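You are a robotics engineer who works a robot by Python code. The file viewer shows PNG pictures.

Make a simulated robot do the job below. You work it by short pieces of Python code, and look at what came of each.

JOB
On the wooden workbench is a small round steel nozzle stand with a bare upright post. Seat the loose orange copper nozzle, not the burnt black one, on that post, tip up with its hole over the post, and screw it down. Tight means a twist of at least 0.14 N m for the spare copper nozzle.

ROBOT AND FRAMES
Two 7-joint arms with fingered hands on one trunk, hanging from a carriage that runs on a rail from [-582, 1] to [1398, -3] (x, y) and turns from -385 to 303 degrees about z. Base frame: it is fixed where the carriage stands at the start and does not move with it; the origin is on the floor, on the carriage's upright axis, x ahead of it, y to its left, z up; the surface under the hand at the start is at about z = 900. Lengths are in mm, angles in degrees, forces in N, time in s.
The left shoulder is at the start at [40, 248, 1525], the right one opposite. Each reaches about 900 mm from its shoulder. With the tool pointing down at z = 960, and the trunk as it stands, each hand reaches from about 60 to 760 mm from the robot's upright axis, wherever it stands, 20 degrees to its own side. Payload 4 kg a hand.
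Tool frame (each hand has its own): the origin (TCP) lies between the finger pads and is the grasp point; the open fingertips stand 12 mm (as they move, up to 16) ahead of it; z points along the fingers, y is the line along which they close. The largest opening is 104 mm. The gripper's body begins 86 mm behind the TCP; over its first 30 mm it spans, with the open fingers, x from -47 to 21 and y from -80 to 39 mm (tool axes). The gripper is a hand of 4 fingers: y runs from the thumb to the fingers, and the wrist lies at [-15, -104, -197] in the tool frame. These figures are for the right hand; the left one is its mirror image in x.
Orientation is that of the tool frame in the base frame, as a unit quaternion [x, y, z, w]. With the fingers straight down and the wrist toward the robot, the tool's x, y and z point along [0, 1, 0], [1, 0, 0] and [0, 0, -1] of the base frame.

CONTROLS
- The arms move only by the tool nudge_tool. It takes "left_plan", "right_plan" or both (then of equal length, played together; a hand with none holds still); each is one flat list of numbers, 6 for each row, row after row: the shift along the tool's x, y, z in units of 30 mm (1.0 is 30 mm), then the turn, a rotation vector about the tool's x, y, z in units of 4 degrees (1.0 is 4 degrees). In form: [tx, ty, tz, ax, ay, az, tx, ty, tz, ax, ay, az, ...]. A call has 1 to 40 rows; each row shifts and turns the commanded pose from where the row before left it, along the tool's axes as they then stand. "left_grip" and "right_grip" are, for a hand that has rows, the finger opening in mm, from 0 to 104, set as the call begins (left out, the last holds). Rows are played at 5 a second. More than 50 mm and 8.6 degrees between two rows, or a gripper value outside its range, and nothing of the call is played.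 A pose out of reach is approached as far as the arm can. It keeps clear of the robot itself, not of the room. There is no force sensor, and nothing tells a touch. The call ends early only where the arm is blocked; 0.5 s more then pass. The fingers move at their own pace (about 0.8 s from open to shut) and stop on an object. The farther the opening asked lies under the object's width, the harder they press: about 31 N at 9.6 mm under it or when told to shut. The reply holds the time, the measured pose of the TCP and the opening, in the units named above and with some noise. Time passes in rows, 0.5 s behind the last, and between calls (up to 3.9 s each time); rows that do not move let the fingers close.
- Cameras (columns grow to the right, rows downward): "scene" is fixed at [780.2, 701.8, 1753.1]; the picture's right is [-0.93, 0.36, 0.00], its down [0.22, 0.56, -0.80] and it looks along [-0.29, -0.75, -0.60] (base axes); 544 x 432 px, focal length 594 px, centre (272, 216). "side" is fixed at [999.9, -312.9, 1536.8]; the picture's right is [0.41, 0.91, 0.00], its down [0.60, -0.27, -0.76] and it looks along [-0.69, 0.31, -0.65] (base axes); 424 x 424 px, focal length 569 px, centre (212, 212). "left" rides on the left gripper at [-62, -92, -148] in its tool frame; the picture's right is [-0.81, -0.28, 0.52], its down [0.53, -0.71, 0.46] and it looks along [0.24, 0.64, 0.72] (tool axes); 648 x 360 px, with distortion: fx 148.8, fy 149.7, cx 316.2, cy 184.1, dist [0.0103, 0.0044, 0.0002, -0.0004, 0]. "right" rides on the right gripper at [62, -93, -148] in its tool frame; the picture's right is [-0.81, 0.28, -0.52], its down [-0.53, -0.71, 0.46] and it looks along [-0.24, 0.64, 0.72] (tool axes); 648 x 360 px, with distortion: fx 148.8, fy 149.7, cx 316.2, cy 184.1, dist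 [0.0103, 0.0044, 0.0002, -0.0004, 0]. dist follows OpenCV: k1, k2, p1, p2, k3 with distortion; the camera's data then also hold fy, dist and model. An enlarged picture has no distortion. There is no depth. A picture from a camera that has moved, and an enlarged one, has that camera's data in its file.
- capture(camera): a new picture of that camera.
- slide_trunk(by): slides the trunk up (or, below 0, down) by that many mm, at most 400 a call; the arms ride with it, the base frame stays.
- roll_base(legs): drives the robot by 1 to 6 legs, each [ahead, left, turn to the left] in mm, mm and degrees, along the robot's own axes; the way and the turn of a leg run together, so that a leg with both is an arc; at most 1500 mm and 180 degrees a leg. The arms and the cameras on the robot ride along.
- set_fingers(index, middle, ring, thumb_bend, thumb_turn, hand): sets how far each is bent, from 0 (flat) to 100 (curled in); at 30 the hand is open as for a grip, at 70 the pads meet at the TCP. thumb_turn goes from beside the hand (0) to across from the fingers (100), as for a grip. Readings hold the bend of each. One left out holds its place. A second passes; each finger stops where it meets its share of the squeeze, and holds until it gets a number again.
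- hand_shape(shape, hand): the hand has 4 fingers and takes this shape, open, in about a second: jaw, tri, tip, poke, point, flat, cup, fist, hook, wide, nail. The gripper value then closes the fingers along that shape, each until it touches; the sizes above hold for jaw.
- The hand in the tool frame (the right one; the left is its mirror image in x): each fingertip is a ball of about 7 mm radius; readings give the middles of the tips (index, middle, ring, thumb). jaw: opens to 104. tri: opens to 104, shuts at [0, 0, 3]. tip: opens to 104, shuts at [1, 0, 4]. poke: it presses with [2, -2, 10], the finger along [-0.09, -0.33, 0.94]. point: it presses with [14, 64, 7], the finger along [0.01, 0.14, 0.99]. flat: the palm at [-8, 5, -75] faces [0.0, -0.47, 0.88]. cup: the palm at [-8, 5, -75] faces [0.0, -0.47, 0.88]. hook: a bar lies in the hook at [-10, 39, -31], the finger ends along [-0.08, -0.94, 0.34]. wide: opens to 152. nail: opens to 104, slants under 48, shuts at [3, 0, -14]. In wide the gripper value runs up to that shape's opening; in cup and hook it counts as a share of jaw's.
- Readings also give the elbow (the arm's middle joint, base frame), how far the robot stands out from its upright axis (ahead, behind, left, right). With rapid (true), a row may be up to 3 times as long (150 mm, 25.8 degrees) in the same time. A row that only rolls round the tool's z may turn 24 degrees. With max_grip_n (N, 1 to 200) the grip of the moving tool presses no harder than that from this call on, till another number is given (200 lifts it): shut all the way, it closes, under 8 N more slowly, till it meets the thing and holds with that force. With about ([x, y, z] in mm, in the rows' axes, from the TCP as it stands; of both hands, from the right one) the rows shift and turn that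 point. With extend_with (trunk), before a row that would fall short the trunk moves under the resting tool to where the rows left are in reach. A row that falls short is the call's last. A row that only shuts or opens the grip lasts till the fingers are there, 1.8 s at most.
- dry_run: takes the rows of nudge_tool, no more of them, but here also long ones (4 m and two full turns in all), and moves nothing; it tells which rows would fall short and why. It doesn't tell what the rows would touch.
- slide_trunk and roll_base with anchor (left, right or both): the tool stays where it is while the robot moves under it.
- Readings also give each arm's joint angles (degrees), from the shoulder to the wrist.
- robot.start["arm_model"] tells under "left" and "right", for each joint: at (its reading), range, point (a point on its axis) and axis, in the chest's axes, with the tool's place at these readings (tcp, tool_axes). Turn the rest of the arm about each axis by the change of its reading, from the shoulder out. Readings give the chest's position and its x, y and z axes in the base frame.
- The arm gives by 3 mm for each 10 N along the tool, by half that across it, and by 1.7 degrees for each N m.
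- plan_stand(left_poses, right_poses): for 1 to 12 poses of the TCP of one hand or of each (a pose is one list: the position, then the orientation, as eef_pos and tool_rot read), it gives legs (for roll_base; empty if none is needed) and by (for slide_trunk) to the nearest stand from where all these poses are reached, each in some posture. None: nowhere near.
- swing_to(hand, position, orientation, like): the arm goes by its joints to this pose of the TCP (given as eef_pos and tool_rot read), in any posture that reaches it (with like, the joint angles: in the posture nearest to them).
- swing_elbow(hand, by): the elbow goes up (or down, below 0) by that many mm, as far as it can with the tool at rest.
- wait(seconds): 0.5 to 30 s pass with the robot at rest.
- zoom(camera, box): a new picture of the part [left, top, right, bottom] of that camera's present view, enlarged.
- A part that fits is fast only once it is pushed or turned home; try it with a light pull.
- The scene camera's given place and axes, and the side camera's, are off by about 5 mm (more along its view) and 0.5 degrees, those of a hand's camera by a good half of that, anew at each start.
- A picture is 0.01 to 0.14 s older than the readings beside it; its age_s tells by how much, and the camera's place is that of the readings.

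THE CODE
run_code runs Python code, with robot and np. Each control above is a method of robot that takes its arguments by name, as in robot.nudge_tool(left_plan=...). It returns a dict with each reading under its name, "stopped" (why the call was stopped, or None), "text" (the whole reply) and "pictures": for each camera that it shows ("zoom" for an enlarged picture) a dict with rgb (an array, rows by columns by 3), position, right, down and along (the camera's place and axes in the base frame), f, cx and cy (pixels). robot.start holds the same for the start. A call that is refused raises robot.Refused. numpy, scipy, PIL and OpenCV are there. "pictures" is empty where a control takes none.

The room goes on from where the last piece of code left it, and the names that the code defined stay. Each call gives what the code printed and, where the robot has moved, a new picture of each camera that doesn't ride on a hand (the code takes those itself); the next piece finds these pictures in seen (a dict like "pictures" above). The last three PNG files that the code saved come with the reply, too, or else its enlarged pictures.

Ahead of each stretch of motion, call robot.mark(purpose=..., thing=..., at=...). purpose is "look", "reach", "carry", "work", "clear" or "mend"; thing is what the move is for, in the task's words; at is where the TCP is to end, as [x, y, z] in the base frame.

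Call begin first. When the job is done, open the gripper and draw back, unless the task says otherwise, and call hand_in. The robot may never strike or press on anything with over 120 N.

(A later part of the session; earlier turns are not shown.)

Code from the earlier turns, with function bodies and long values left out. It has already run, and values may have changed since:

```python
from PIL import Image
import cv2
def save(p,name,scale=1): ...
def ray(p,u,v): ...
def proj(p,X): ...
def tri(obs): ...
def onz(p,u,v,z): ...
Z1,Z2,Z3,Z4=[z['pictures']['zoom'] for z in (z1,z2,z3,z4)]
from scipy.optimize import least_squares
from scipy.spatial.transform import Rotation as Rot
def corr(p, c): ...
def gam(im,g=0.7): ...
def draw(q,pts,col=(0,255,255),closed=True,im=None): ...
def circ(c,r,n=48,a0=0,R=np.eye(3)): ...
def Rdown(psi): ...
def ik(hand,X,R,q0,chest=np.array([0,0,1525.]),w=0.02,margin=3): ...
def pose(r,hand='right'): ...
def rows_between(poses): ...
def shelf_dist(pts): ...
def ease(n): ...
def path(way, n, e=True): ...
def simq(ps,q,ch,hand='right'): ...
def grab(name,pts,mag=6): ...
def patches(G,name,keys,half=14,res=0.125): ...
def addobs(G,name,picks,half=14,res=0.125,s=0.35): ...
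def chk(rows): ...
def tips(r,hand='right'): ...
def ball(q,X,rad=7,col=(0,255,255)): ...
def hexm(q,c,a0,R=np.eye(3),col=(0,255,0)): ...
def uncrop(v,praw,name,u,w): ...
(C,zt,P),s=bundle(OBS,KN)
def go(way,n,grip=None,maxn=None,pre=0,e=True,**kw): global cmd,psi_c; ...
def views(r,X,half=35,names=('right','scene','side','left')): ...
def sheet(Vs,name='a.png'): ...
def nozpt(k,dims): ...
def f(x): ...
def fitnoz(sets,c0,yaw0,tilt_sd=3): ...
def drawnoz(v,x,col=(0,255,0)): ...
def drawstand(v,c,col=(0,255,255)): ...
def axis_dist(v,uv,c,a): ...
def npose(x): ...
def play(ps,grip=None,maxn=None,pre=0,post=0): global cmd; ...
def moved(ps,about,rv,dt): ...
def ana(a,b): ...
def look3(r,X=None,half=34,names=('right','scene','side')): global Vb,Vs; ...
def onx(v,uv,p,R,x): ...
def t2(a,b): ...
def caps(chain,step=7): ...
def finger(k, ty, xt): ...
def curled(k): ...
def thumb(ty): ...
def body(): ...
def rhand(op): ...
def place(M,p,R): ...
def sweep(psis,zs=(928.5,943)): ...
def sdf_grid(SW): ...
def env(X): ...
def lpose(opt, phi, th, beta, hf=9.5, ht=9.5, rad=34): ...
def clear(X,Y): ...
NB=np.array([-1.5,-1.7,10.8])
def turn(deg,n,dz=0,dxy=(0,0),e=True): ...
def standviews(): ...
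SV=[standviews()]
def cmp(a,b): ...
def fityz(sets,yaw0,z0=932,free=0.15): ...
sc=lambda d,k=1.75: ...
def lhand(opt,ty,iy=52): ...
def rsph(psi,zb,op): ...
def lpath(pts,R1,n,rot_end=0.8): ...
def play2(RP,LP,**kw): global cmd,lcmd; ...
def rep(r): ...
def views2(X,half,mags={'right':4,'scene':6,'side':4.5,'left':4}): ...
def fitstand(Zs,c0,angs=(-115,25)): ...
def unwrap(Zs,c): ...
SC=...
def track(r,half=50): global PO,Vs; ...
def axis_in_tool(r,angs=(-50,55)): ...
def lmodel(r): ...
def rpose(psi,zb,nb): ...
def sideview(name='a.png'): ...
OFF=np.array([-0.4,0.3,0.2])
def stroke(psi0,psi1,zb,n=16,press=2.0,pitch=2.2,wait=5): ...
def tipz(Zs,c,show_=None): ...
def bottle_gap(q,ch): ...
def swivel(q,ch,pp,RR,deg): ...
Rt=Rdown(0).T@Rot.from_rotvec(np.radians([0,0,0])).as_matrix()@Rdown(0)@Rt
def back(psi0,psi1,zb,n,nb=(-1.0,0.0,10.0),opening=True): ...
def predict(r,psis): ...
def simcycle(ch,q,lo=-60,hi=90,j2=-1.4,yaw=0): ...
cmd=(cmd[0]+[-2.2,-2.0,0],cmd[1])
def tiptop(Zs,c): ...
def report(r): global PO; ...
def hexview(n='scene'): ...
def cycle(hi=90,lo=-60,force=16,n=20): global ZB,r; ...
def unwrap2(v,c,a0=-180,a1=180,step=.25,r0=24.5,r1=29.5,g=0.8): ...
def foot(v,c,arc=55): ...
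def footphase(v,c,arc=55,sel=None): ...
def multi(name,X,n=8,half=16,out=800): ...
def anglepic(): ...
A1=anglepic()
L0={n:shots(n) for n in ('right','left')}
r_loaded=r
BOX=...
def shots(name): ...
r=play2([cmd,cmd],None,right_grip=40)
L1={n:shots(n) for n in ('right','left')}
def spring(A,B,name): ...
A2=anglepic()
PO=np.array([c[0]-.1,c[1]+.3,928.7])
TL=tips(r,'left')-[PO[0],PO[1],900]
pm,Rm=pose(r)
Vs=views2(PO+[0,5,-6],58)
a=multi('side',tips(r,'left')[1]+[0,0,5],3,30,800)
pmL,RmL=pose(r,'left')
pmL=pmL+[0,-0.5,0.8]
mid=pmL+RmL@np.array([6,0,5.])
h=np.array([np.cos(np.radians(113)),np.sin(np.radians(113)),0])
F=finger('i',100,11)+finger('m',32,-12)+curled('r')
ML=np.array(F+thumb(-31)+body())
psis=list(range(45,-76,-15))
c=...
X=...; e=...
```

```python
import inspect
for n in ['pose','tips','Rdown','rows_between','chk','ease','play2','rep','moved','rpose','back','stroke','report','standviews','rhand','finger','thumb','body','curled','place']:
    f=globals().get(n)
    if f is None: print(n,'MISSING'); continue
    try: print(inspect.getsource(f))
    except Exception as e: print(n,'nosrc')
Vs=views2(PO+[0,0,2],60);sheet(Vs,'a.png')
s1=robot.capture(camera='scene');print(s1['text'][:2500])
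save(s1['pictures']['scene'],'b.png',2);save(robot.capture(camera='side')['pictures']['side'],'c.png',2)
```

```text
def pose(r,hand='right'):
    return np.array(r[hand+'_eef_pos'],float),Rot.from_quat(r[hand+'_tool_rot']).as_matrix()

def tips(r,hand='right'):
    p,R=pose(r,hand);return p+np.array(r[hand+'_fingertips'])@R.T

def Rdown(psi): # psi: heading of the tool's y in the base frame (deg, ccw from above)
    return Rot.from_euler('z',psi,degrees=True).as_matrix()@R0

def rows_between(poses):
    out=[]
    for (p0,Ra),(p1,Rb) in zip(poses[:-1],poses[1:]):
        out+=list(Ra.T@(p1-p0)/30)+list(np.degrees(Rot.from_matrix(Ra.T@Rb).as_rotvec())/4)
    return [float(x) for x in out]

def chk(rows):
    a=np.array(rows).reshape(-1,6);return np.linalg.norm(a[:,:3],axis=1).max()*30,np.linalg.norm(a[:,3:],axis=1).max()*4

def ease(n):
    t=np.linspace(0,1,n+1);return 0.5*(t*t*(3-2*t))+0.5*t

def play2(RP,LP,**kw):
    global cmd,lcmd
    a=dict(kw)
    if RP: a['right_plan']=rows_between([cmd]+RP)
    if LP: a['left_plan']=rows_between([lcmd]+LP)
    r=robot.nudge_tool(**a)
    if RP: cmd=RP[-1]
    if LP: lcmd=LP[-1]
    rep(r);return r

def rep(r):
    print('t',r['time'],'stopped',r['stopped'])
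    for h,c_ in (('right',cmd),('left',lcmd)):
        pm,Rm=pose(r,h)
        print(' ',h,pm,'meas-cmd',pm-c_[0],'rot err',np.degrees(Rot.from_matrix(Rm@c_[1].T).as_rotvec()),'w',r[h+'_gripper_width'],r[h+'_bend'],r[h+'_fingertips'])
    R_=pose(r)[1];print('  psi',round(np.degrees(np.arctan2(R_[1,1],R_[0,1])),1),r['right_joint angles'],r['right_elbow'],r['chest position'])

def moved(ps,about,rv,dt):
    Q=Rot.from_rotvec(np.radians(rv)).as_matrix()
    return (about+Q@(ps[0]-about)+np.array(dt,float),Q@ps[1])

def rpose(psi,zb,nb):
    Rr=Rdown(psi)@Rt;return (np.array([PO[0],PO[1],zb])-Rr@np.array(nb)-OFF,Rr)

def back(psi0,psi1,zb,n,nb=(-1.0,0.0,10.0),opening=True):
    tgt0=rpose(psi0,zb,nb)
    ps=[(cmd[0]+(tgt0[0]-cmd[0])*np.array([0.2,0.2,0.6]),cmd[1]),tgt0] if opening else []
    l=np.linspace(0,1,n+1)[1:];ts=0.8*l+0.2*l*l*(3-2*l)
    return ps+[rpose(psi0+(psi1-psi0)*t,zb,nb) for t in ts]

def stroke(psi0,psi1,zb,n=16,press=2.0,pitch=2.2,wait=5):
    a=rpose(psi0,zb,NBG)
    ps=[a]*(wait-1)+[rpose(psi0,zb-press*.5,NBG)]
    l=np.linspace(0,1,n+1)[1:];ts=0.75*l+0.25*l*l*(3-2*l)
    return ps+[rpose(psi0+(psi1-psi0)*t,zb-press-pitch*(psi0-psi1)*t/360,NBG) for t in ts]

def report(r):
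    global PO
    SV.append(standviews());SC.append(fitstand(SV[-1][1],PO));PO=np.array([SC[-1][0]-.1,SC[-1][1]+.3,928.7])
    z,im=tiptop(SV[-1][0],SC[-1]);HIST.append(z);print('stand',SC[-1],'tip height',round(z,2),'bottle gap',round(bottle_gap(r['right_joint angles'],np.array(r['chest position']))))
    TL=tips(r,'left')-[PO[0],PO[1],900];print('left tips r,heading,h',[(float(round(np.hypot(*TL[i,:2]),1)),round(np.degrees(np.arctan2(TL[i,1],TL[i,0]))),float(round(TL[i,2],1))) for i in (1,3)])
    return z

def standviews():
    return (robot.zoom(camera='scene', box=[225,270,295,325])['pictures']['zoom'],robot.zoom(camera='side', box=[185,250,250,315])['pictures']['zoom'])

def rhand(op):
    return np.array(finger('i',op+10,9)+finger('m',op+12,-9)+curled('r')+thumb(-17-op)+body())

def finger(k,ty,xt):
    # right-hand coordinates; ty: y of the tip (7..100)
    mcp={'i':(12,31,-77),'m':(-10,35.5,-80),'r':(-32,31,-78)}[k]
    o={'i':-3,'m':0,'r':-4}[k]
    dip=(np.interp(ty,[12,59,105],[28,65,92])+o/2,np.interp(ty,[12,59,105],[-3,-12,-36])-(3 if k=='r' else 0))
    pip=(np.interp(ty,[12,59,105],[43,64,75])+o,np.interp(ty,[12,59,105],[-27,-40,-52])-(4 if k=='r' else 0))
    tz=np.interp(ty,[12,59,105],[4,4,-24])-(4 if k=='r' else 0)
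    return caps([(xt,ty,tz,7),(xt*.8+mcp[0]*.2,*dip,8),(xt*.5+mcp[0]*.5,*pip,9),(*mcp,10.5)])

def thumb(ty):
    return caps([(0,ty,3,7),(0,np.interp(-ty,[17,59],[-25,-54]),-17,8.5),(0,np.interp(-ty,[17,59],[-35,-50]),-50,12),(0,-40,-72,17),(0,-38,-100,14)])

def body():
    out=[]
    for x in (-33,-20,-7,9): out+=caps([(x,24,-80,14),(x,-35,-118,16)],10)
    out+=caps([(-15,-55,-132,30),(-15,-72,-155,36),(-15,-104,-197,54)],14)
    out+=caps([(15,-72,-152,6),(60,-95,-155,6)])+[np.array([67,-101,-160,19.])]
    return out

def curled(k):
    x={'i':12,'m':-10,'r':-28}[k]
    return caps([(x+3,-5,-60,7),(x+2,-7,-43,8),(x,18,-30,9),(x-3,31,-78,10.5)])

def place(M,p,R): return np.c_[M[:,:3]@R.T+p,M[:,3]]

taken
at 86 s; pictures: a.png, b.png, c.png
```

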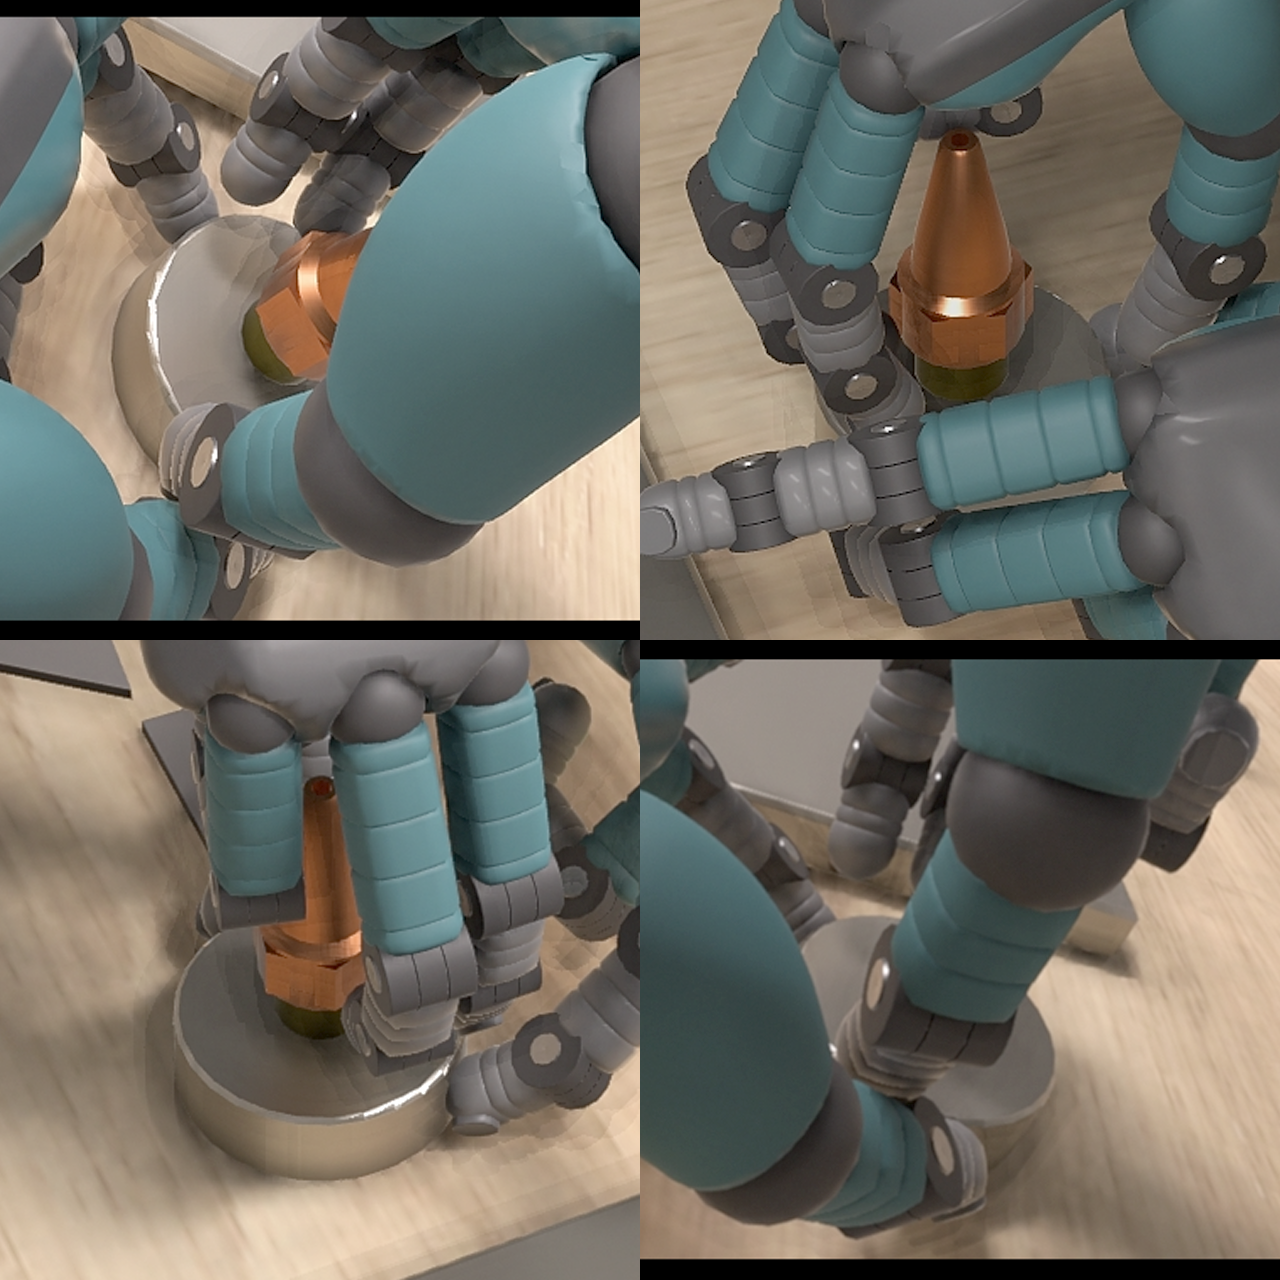

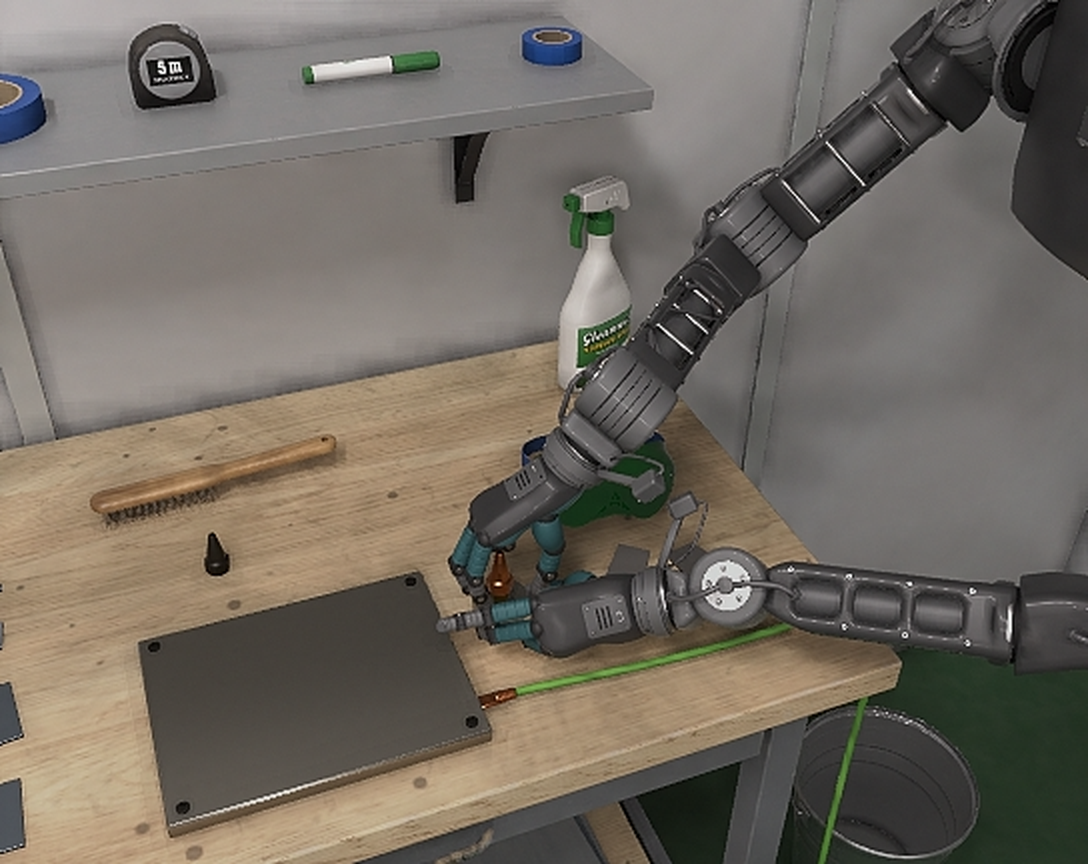

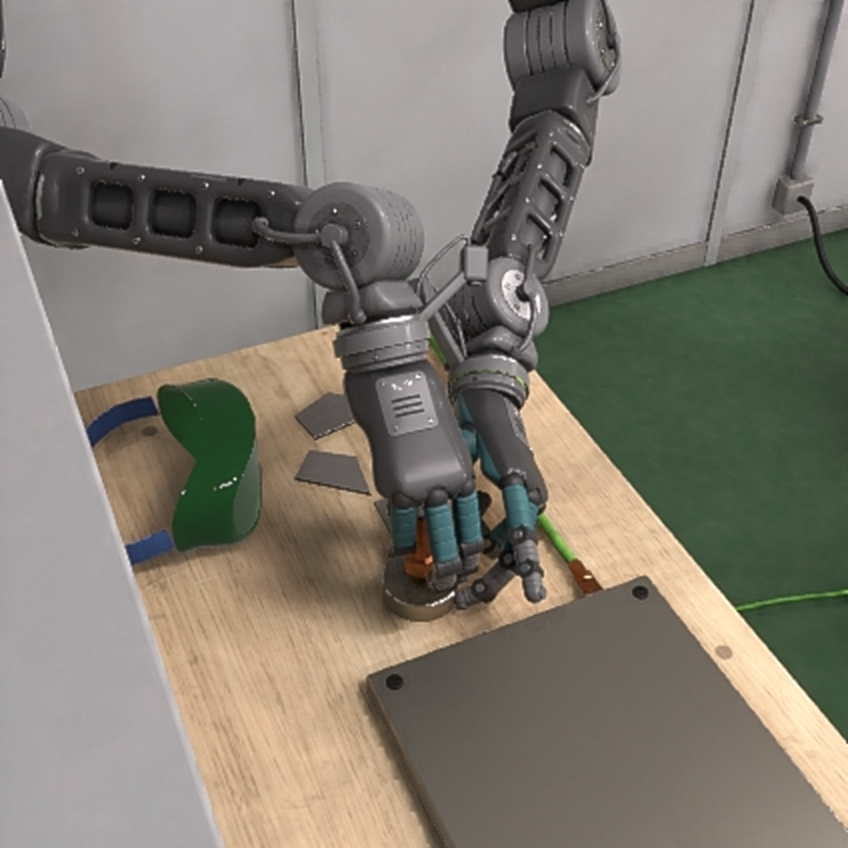

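```python
print({k:r[k] for k in ['time','left_fingertips','left_bend','right_fingertips','right_eef_pos','left_eef_pos','chest position']})
sv=standviews();c=fitstand(sv[1],PO);print('stand',c)
a,b=anglepic()
def hexdraw(v,c,head,R=13.3,zs=(931,939.5)):
    for k in range(6):
        an=np.radians(head+60*k);P=np.array([[c[0]+R*np.cos(an),c[1]+R*np.sin(an),z] for z in zs]);uv=proj(v,P)
        cv2.line(v['rgb'],tuple(int(x) for x in uv[0]),tuple(int(x) for x in uv[1]),(0,255,255),1)
for v in (a,b):
    v['rgb']=gam(np.clip(v['rgb'],0,255)).copy();hexdraw(v,PO,-13)
Image.fromarray(np.hstack([a['rgb'],b['rgb']])).save('a.png')
Image.fromarray(np.vstack([unwrap(Z3,SC[0]),unwrap(sv[1],c)])).save('b.png')
LM=lmodel(r);print('NB',NB)
for ps in (-6,-15,-25,-35,-45,-55):
    print(ps,[round(clear(rsph(ps,930.8,op),LM),1) for op in (10,16,20)],round(env(rsph(ps,930.8,20)).min(),1))
predict(r,[-55,-45,-30,-15,0,10])
```

```text
{'time': 86.0, 'left_fingertips': [[-12.3, 94.6, -23.2], [13.4, 32.8, 6.8], [25.2, -9.2, -62.9], [0.4, -27.1, 5.0]], 'left_bend': [0.0, 48.0, 100.0, 64.0, 100.0], 'right_fingertips': [[8.8, 26.2, 4.4], [-9.1, 27.5, 4.4], [-25.1, -7.2, -55.8], [-0.3, -27.8, 2.8]], 'right_eef_pos': [491.2, -78.5, 938.5], 'left_eef_pos': [487.9, -80.5, 918.3], 'chest position': [-135.4, 0.9, 1364.5]}
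stand [497.05 -92.  ]
NB [-1.5 -1.7 10.8]
-6 [np.float64(9.6), np.float64(6.5), np.float64(4.2)] 28.5
-15 [np.float64(10.0), np.float64(5.8), np.float64(3.0)] 28.8
-25 [np.float64(11.4), np.float64(6.8), np.float64(4.1)] 29.5
-35 [np.float64(13.4), np.float64(9.5), np.float64(6.9)] 30.2
-45 [np.float64(16.3), np.float64(13.5), np.float64(11.3)] 30.2
-55 [np.float64(19.9), np.float64(18.1), np.float64(16.7)] 30.2
[(-55, -228, 233, 206), (-45, -251, 214, 206), (-30, -284, 188, 201), (-15, -315, 166, 193), (0, -341, 148, 182), (10, -355, 137, 174)]
at 86 s; pictures: a.png, b.png
```

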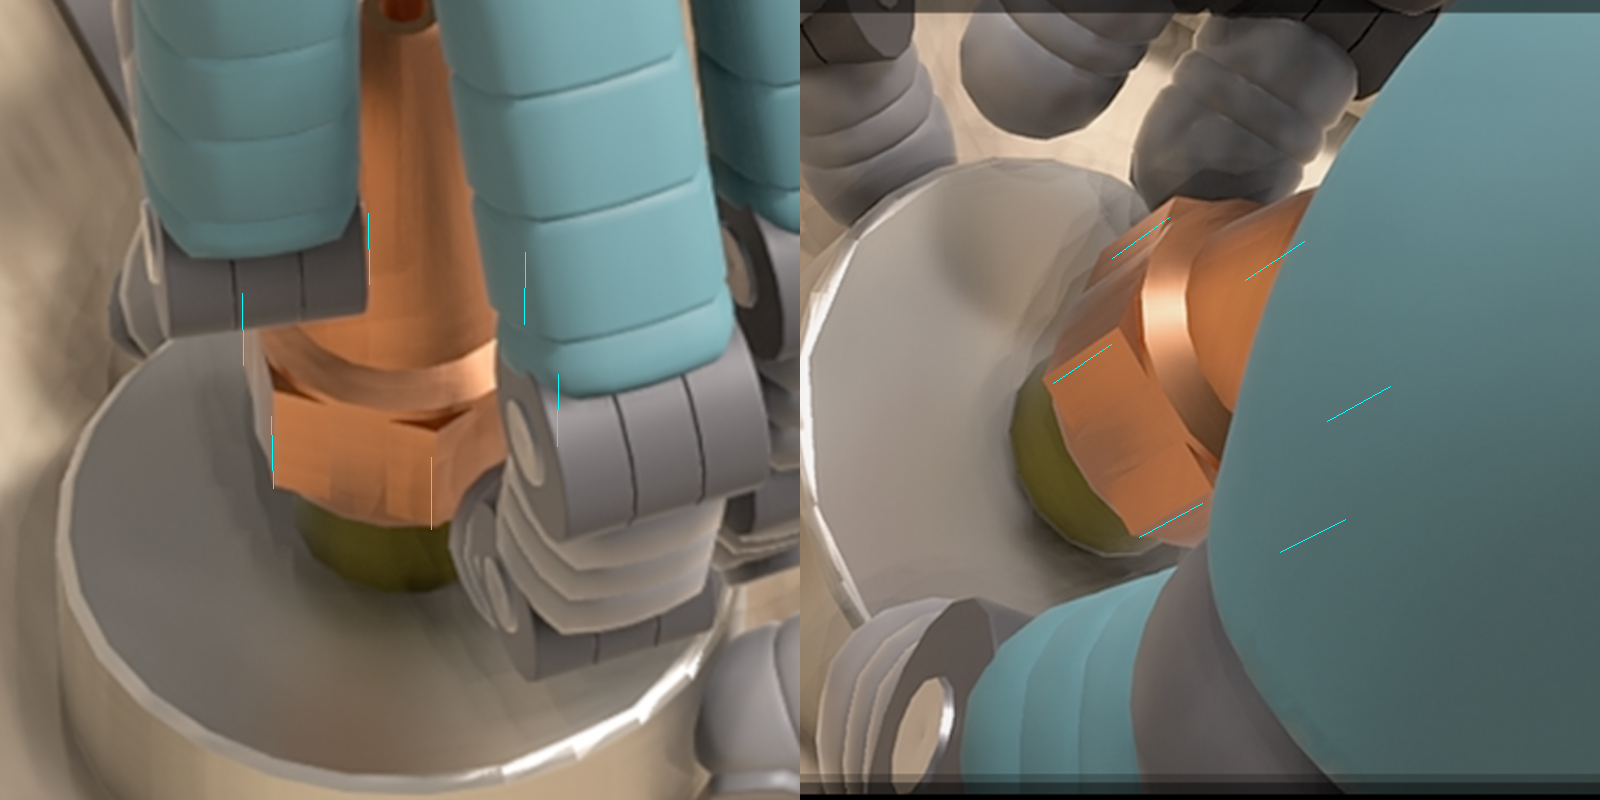

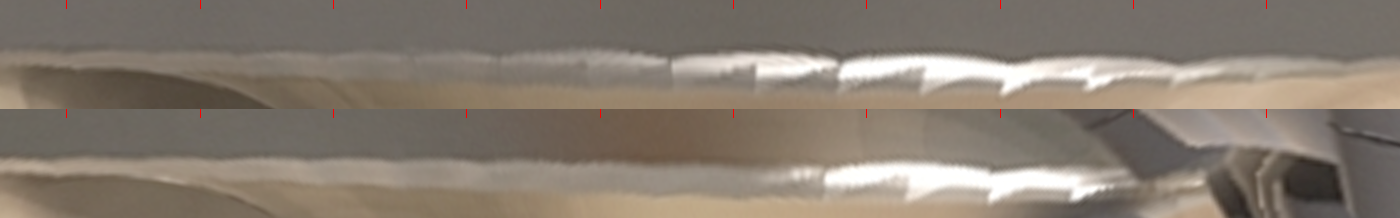

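```python
ZB=930.8
R_=cmd[1];psi_c=np.degrees(np.arctan2(R_[1,1],R_[0,1]));nb0=R_.T@(np.array([PO[0],PO[1],ZB])-OFF-cmd[0]);print(psi_c,nb0)
nb1=np.array([-3.5,0.3,10.0]);PG=-43
RP=[]
for t in ease(7)[1:]:
    s=min(1,t*1.5);RP.append(rpose(psi_c+(PG-psi_c)*t,ZB,nb0+(nb1-nb0)*s))
print(chk(rows_between([cmd]+RP)),RP[-1][0])
robot.mark(purpose='reach',thing='copper nozzle',at=[float(x) for x in RP[-1][0]])
r=play2(RP,None)
r=robot.set_fingers(middle=45,thumb_bend=45,hand='left');rep(r)
track(r)
print(tips(r,'left'),(tips(r,'left')[1]+tips(r,'left')[3])/2)
pm,Rm=pose(r);print('nozzle in tool',Rm.T@(np.array([PO[0],PO[1],ZB])-pm))
```

```text
-6.01112070064233 [-11.88   7.36   7.59]
(np.float64(3.2400682536438725), np.float64(6.578197193180221)) [499.25 -89.03 940.61]
t 87.8 stopped None
  right [498.4 -88.3 941.3] meas-cmd [-0.85  0.73  0.69] rot err [ 0.33  0.07 -0.48] w 39.5 [55.0, 55.0, 95.0, 55.0, 100.0] [[8.8, 26.2, 4.4], [-9.1, 27.5, 4.4], [-25.1, -7.2, -55.8], [-0.3, -27.8, 2.8]]
  left [488.1 -80.9 918.4] meas-cmd [ 0.34  1.99 -0.86] rot err [-0.04 -0.2  -0.34] w 109.8 [0.0, 48.0, 100.0, 64.0, 100.0] [[-12.3, 94.6, -23.2], [12.6, 34.2, 6.6], [25.2, -9.2, -62.9], [0.4, -27.1, 5.0]]
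  psi -43.5 [41.5, 4.0, -49.3, 67.4, -6.2, -90.1, 84.3] [133.9, -247.6, 1134.4] [-137.3, -0.7, 1362.9]
t 89.1 stopped None
  right [498.4 -88.3 941.2] meas-cmd [-0.85  0.73  0.59] rot err [ 0.33  0.07 -0.33] w 39.5 [55.0, 55.0, 95.0, 55.0, 100.0] [[8.8, 26.2, 4.4], [-9.1, 27.5, 4.4], [-25.1, -7.2, -55.8], [-0.3, -27.8, 2.8]]
  left [486.6 -81.1 919.1] meas-cmd [-1.16  1.79 -0.16] rot err [ 0.01 -0.22 -0.42] w 124.0 [0.0, 45.0, 100.0, 51.0, 98.0] [[-12.3, 94.6, -23.2], [11.1, 39.1, 3.5], [25.2, -9.2, -62.9], [-0.5, -42.6, 3.0]]
  psi -43.3 [41.5, 4.1, -49.3, 67.4, -6.2, -90.0, 84.3] [131.0, -248.8, 1132.9] [-137.2, -0.7, 1362.9]
stand [497.5  -92.75]
left tips r,heading,h [(np.float64(37.7), 45, np.float64(13.4)), (np.float64(50.0), -175, np.float64(12.0))]
[[568.52 -40.49 954.85]
 [523.95 -65.72 913.41]
 [455.54 -21.16 929.98]
 [447.55 -96.86 911.99]] [485.75 -81.29 912.7 ]
nozzle in tool [-3.84  1.75 10.42]
at 89 s; pictures: scene, side, c.png, b.png
```

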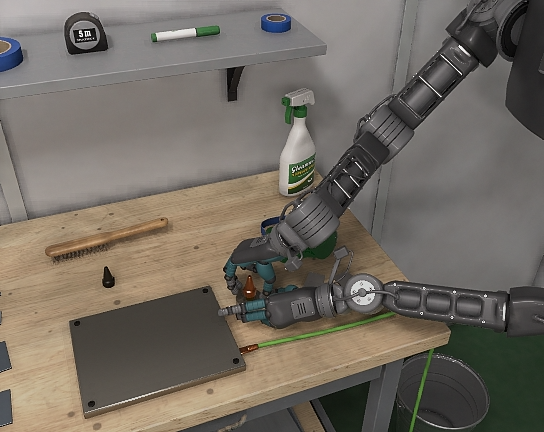

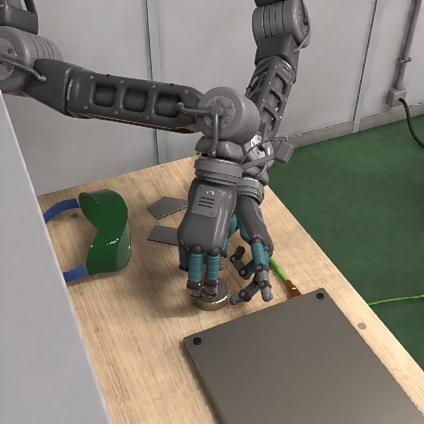

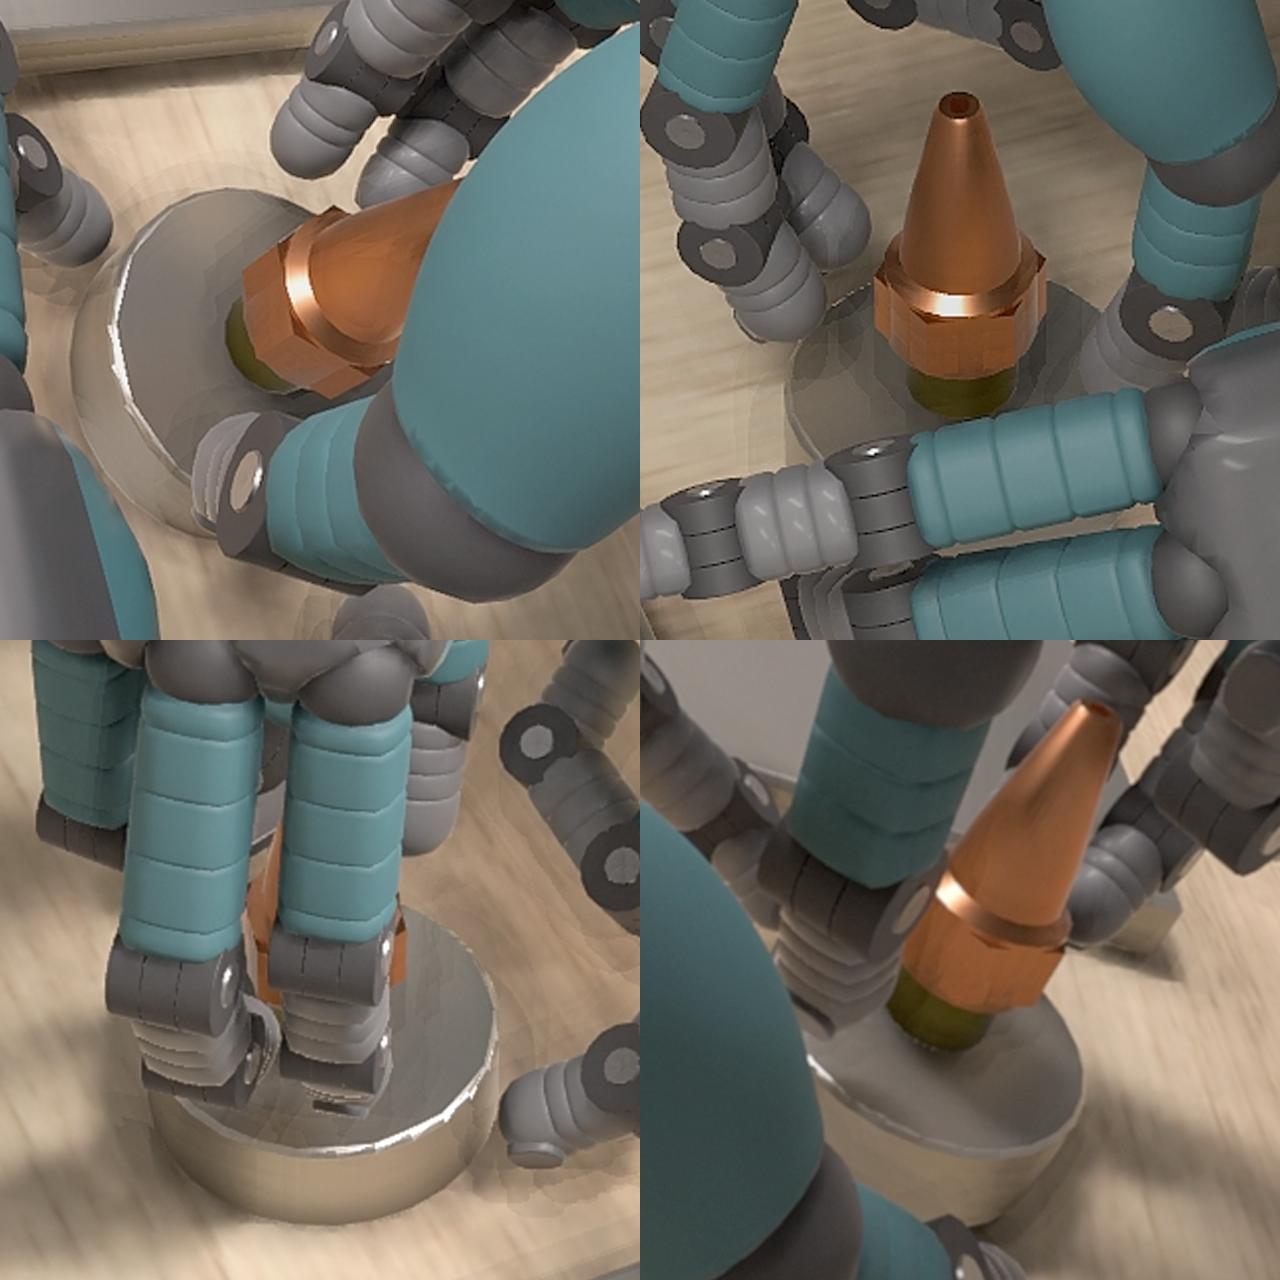

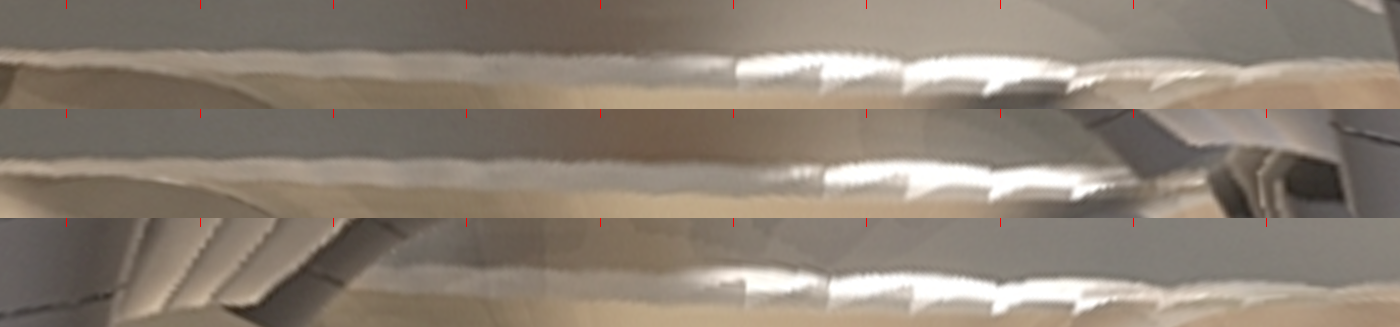

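```python
P0=PO.copy();P1=np.array([486.8,-76.3,928.7]);PMID=np.array([487.5,-88.0,928.7])
nbg=np.array([-3.7,0.8,10.0])
def rp_at(P,psi,zb,nb=nbg):
    Rr=Rdown(psi)@Rt;return (np.array([P[0],P[1],zb])-Rr@np.array(nb)-OFF,Rr)
a0=rp_at(P0,PG,ZB)
RP=[a0]*4+[rp_at(P0,PG,ZB+2.5),rp_at(P0,PG,ZB+5.5)]
PE=0
LMabs=lmodel(r);LMabs[:,:2]+=PO[:2];TLs=tips(r,'left')
for t in ease(9)[1:]:
    P=(1-t)**2*P0+2*t*(1-t)*PMID+t*t*P1;ps=PG+(PE-PG)*t
    RP.append(rp_at(P,ps,ZB+6))
    print(round(t,2),P[:2],round(ps),'hand gap',round(clear(place(rhand(10),*RP[-1]),LMabs),1),'tip gaps',[round(np.hypot(*(TLs[i,:2]-P[:2]))-35,1) for i in (1,3)])
RP+=[rp_at(P1,PE,ZB+3),rp_at(P1,PE,ZB+0.5),rp_at(P1,PE,ZB-1.5)]
print(chk(rows_between([cmd]+RP)))
robot.mark(purpose='carry',thing='nozzle stand with the copper nozzle, back to its place and into the left pinch',at=[float(x) for x in RP[-1][0]])
r=play2(RP,None,right_grip=0,max_grip_n=28)
PO=P1.copy();track(r)
pm,Rm=pose(r);print('nozzle in tool',Rm.T@(np.array([PO[0],PO[1],ZB])-pm))
```

```text
0.07 [496.01 -91.76] -40 hand gap 26.0 tip gaps [np.float64(3.2), np.float64(13.7)]
0.17 [494.23 -90.68] -36 hand gap 23.4 tip gaps [np.float64(3.8), np.float64(12.1)]
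0.3 [492.34 -89.18] -30 hand gap 20.1 tip gaps [np.float64(4.4), np.float64(10.4)]
0.43 [490.58 -87.27] -24 hand gap 17.1 tip gaps [np.float64(4.7), np.float64(9.1)]
0.57 [489.11 -85.03] -19 hand gap 14.6 tip gaps [np.float64(4.8), np.float64(8.2)]
0.7 [488.02 -82.6 ] -13 hand gap 12.7 tip gaps [np.float64(4.7), np.float64(7.9)]
0.83 [487.32 -80.16] -7 hand gap 11.5 tip gaps [np.float64(4.4), np.float64(8.1)]
0.93 [486.95 -77.96] -3 hand gap 10.7 tip gaps [np.float64(4.0), np.float64(8.7)]
1.0 [486.8 -76.3] 0 hand gap 10.4 tip gaps [np.float64(3.6), np.float64(9.3)]
(np.float64(3.0), np.float64(5.95747599451303))
t 94.0 stopped None
  right [485.9 -70.5 942. ] meas-cmd [-0.09  2.49  2.91] rot err [ 0.44 -0.25 -0.4 ] w 7.9 [74.0, 62.0, 100.0, 65.0, 100.0] [[3.4, -4.3, -1.1], [-10.3, 17.2, 4.5], [-24.8, -4.1, -65.7], [-1.6, -12.5, 1.9]]
  left [486.7 -80.6 919. ] meas-cmd [-1.06  2.29 -0.26] rot err [-0.04 -0.2  -0.34] w 123.2 [0.0, 45.0, 100.0, 58.0, 98.0] [[-12.3, 94.6, -23.2], [11.3, 39.9, 4.5], [25.2, -9.2, -62.9], [0.6, -40.8, 2.6]]
  psi -0.4 [38.3, 18.3, -53.1, 82.9, 11.2, -67.2, 51.1] [110.9, -327.8, 1127.0] [-135.5, 0.4, 1365.0]
stand [489.05 -78.85]
left tips r,heading,h [(np.float64(38.4), 20, np.float64(12.7)), (np.float64(43.0), -158, np.float64(11.5))]
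nozzle in tool [-8.22  2.6  11.19]
at 94 s; pictures: scene, side, c.png, b.png
```

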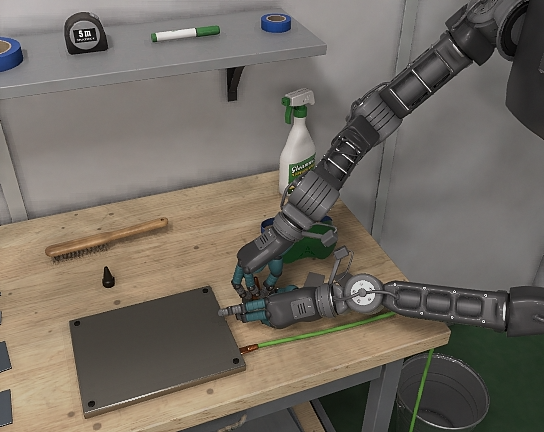

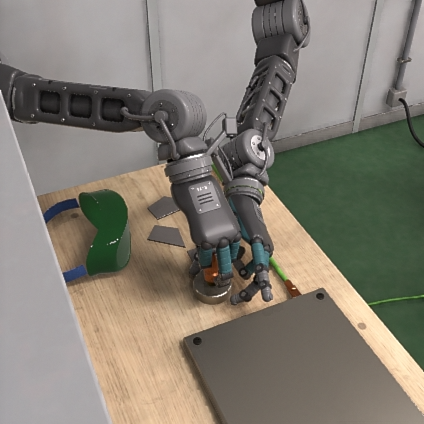

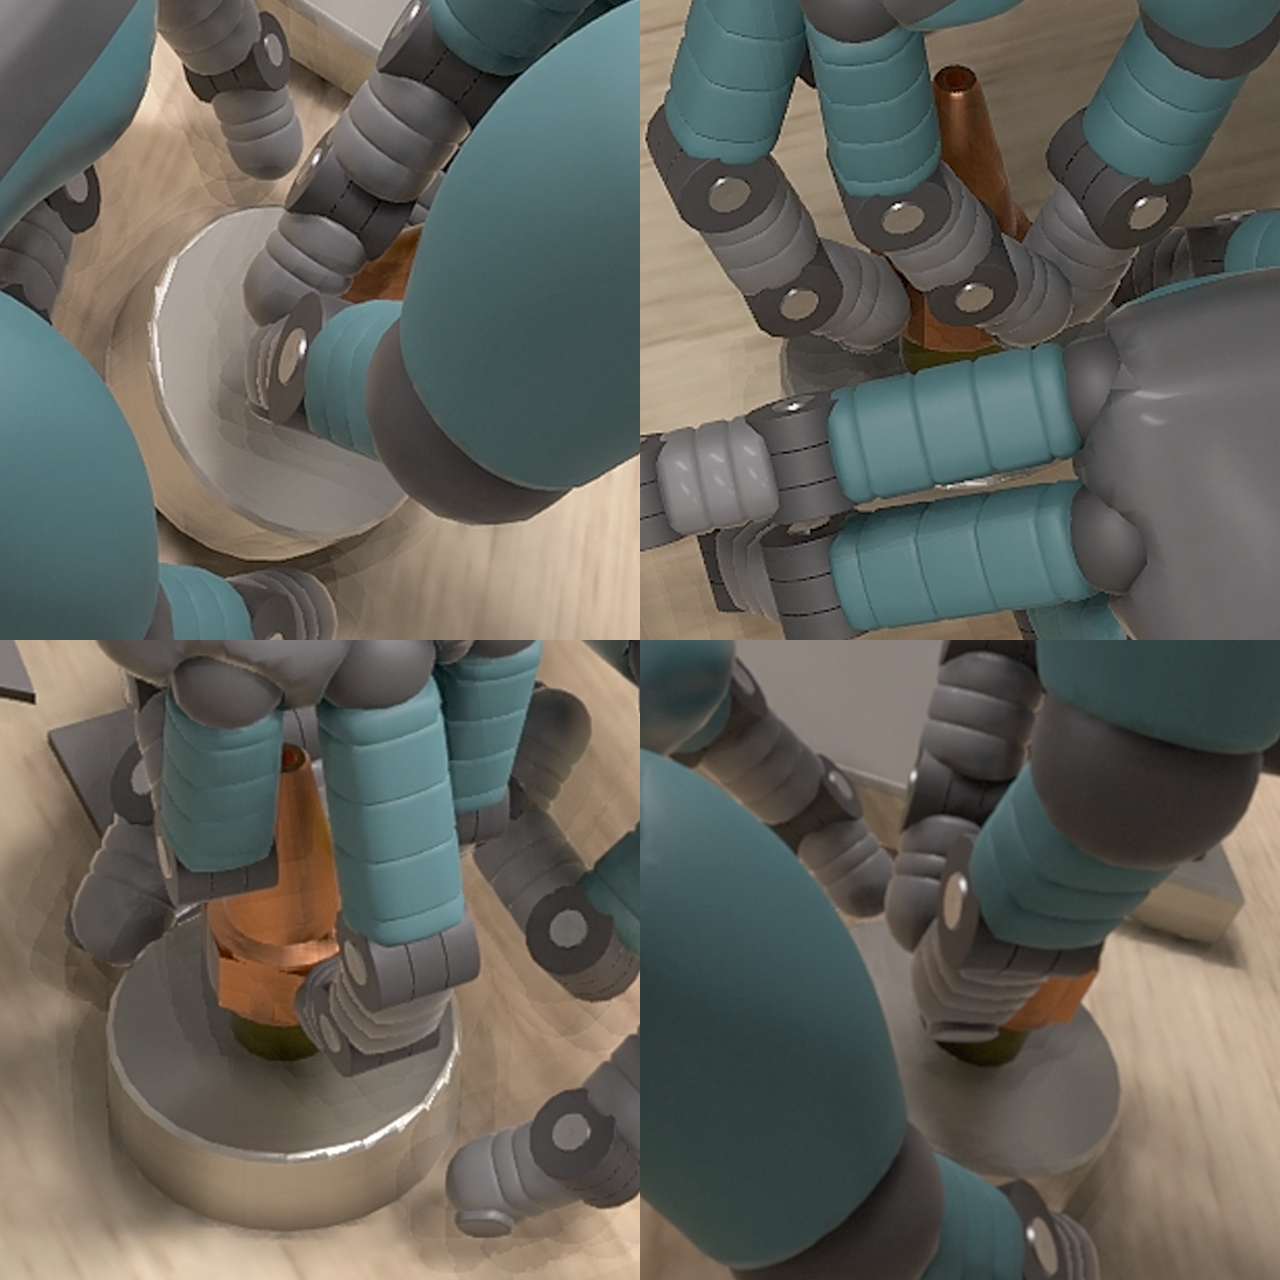

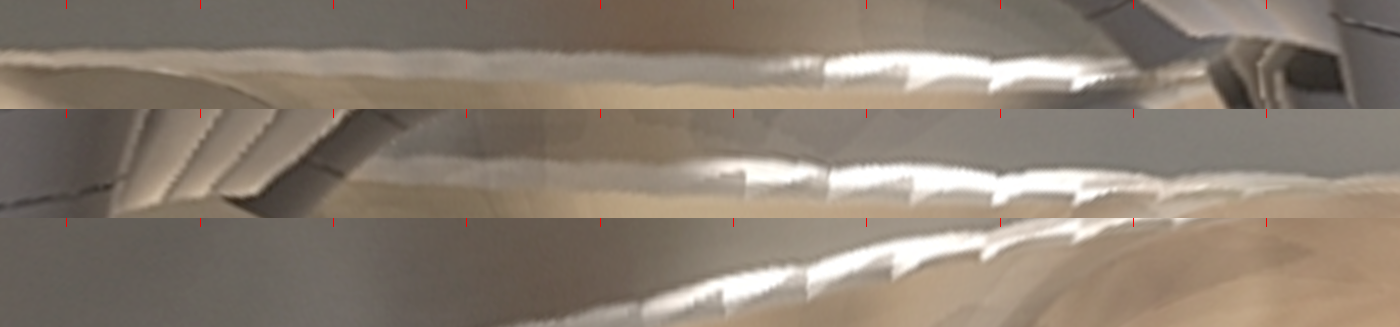

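```python
for g in ([486,-84],[488,-86],[484,-86],[490,-84]):
    print(g,fitstand(SV[-1][1],np.array(g,float)))
X=np.array([488,-83,940.])
Q1=multi('side',X,4,50,900);Q2=multi('scene',X,4,50,900)
for q in (Q1,Q2): q['rgb']=gam(np.clip(q['rgb'],0,255)).copy()
Image.fromarray(np.hstack([Q1['rgb'],Q2['rgb']])).save('a.png')
```

```text
[486, -84] [487.8  -84.15]
[488, -86] [487.85 -84.2 ]
[484, -86] [487.  -84.2]
[490, -84] [487.9  -84.15]
at 94 s; pictures: a.png
```

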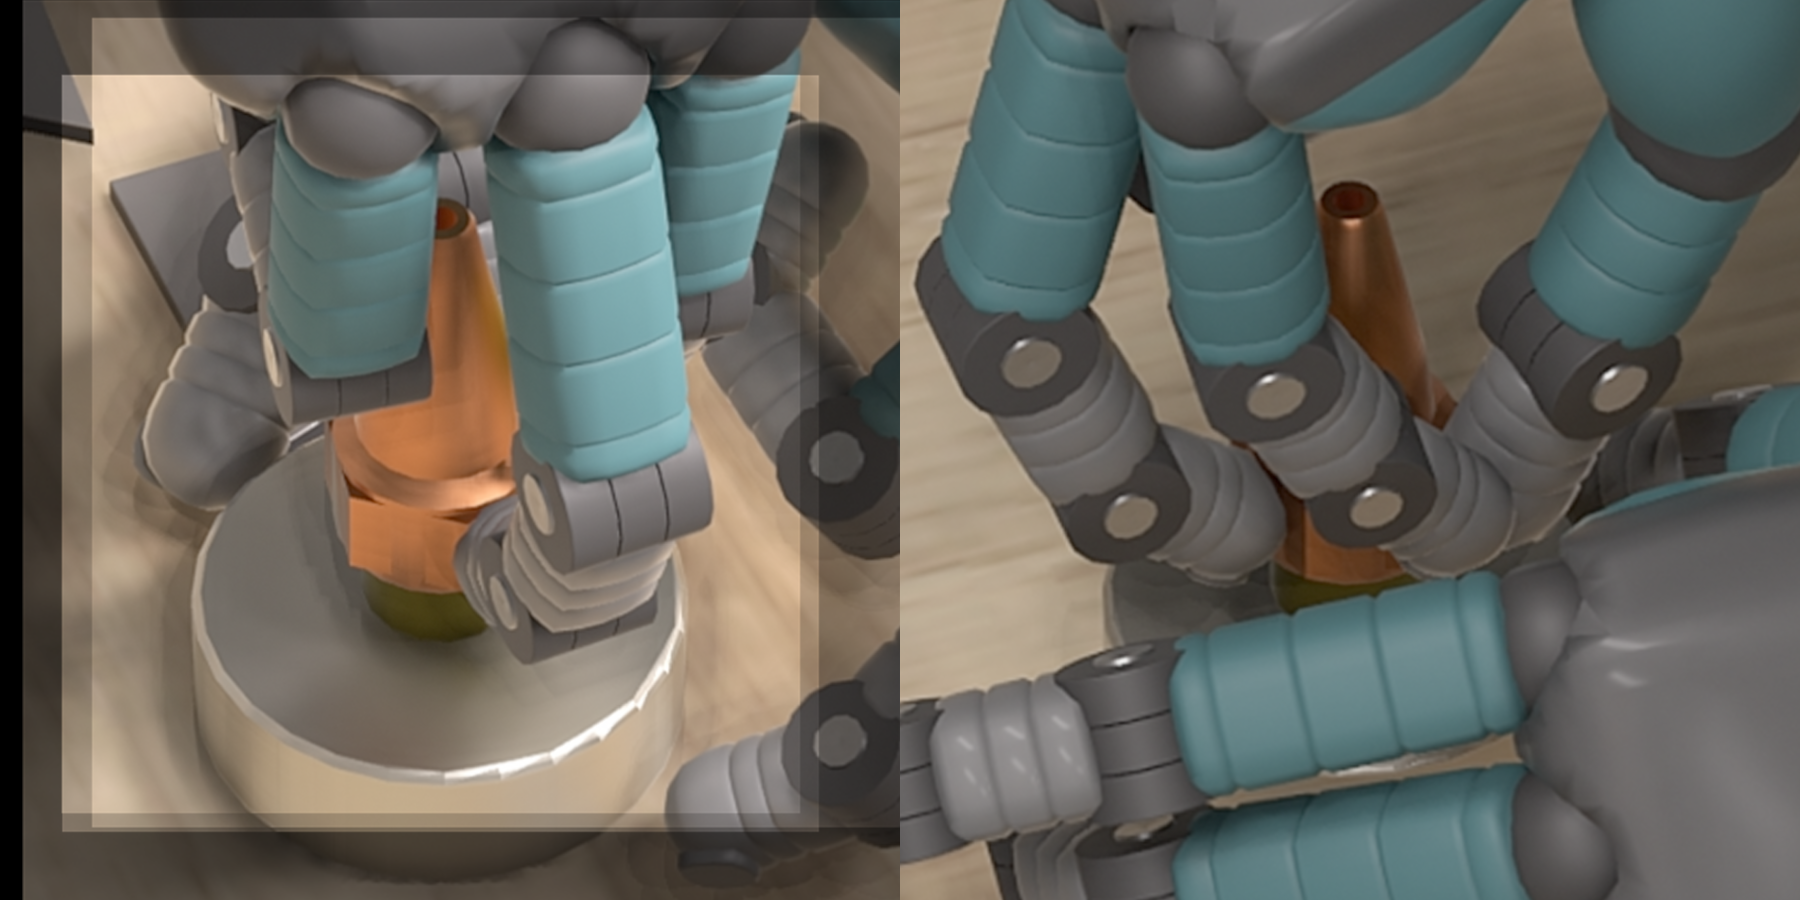

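```python
def tri2(obs):
    A=np.zeros((3,3));b=np.zeros(3)
    for v,u in obs:
        o,d=ray(v,*u);d=d/np.linalg.norm(d);M=np.eye(3)-np.outer(d,d);A+=M;b+=M@o
    return np.linalg.solve(A,b)
tip=tri2([(Q1,(445,217)),(Q2,(449,199))]);print('tip',tip,proj(Q1,tip),proj(Q2,tip))
q1=dict(Q1);q1['rgb']=Q1['rgb'].copy();q2=dict(Q2);q2['rgb']=Q2['rgb'].copy()
for q in (q1,q2):
    drawstand(q,[487.8,-84.0,928.7]);draw(q,circ(np.array([487.8,-84.0,977.5]),3),(0,255,0))
Image.fromarray(np.hstack([q1['rgb'],q2['rgb']])).save('a.png')
Image.fromarray(np.vstack([unwrap(Z3,SC[0]),unwrap(SV[-2][1],SC[-2]),unwrap(SV[-1][1],[487.8,-84.15])])).save('b.png')
```

```text
tip [487.89 -83.62 977.03] [[444.29 215.98]] [[448.24 199.97]]
at 94 s; pictures: a.png, b.png
```

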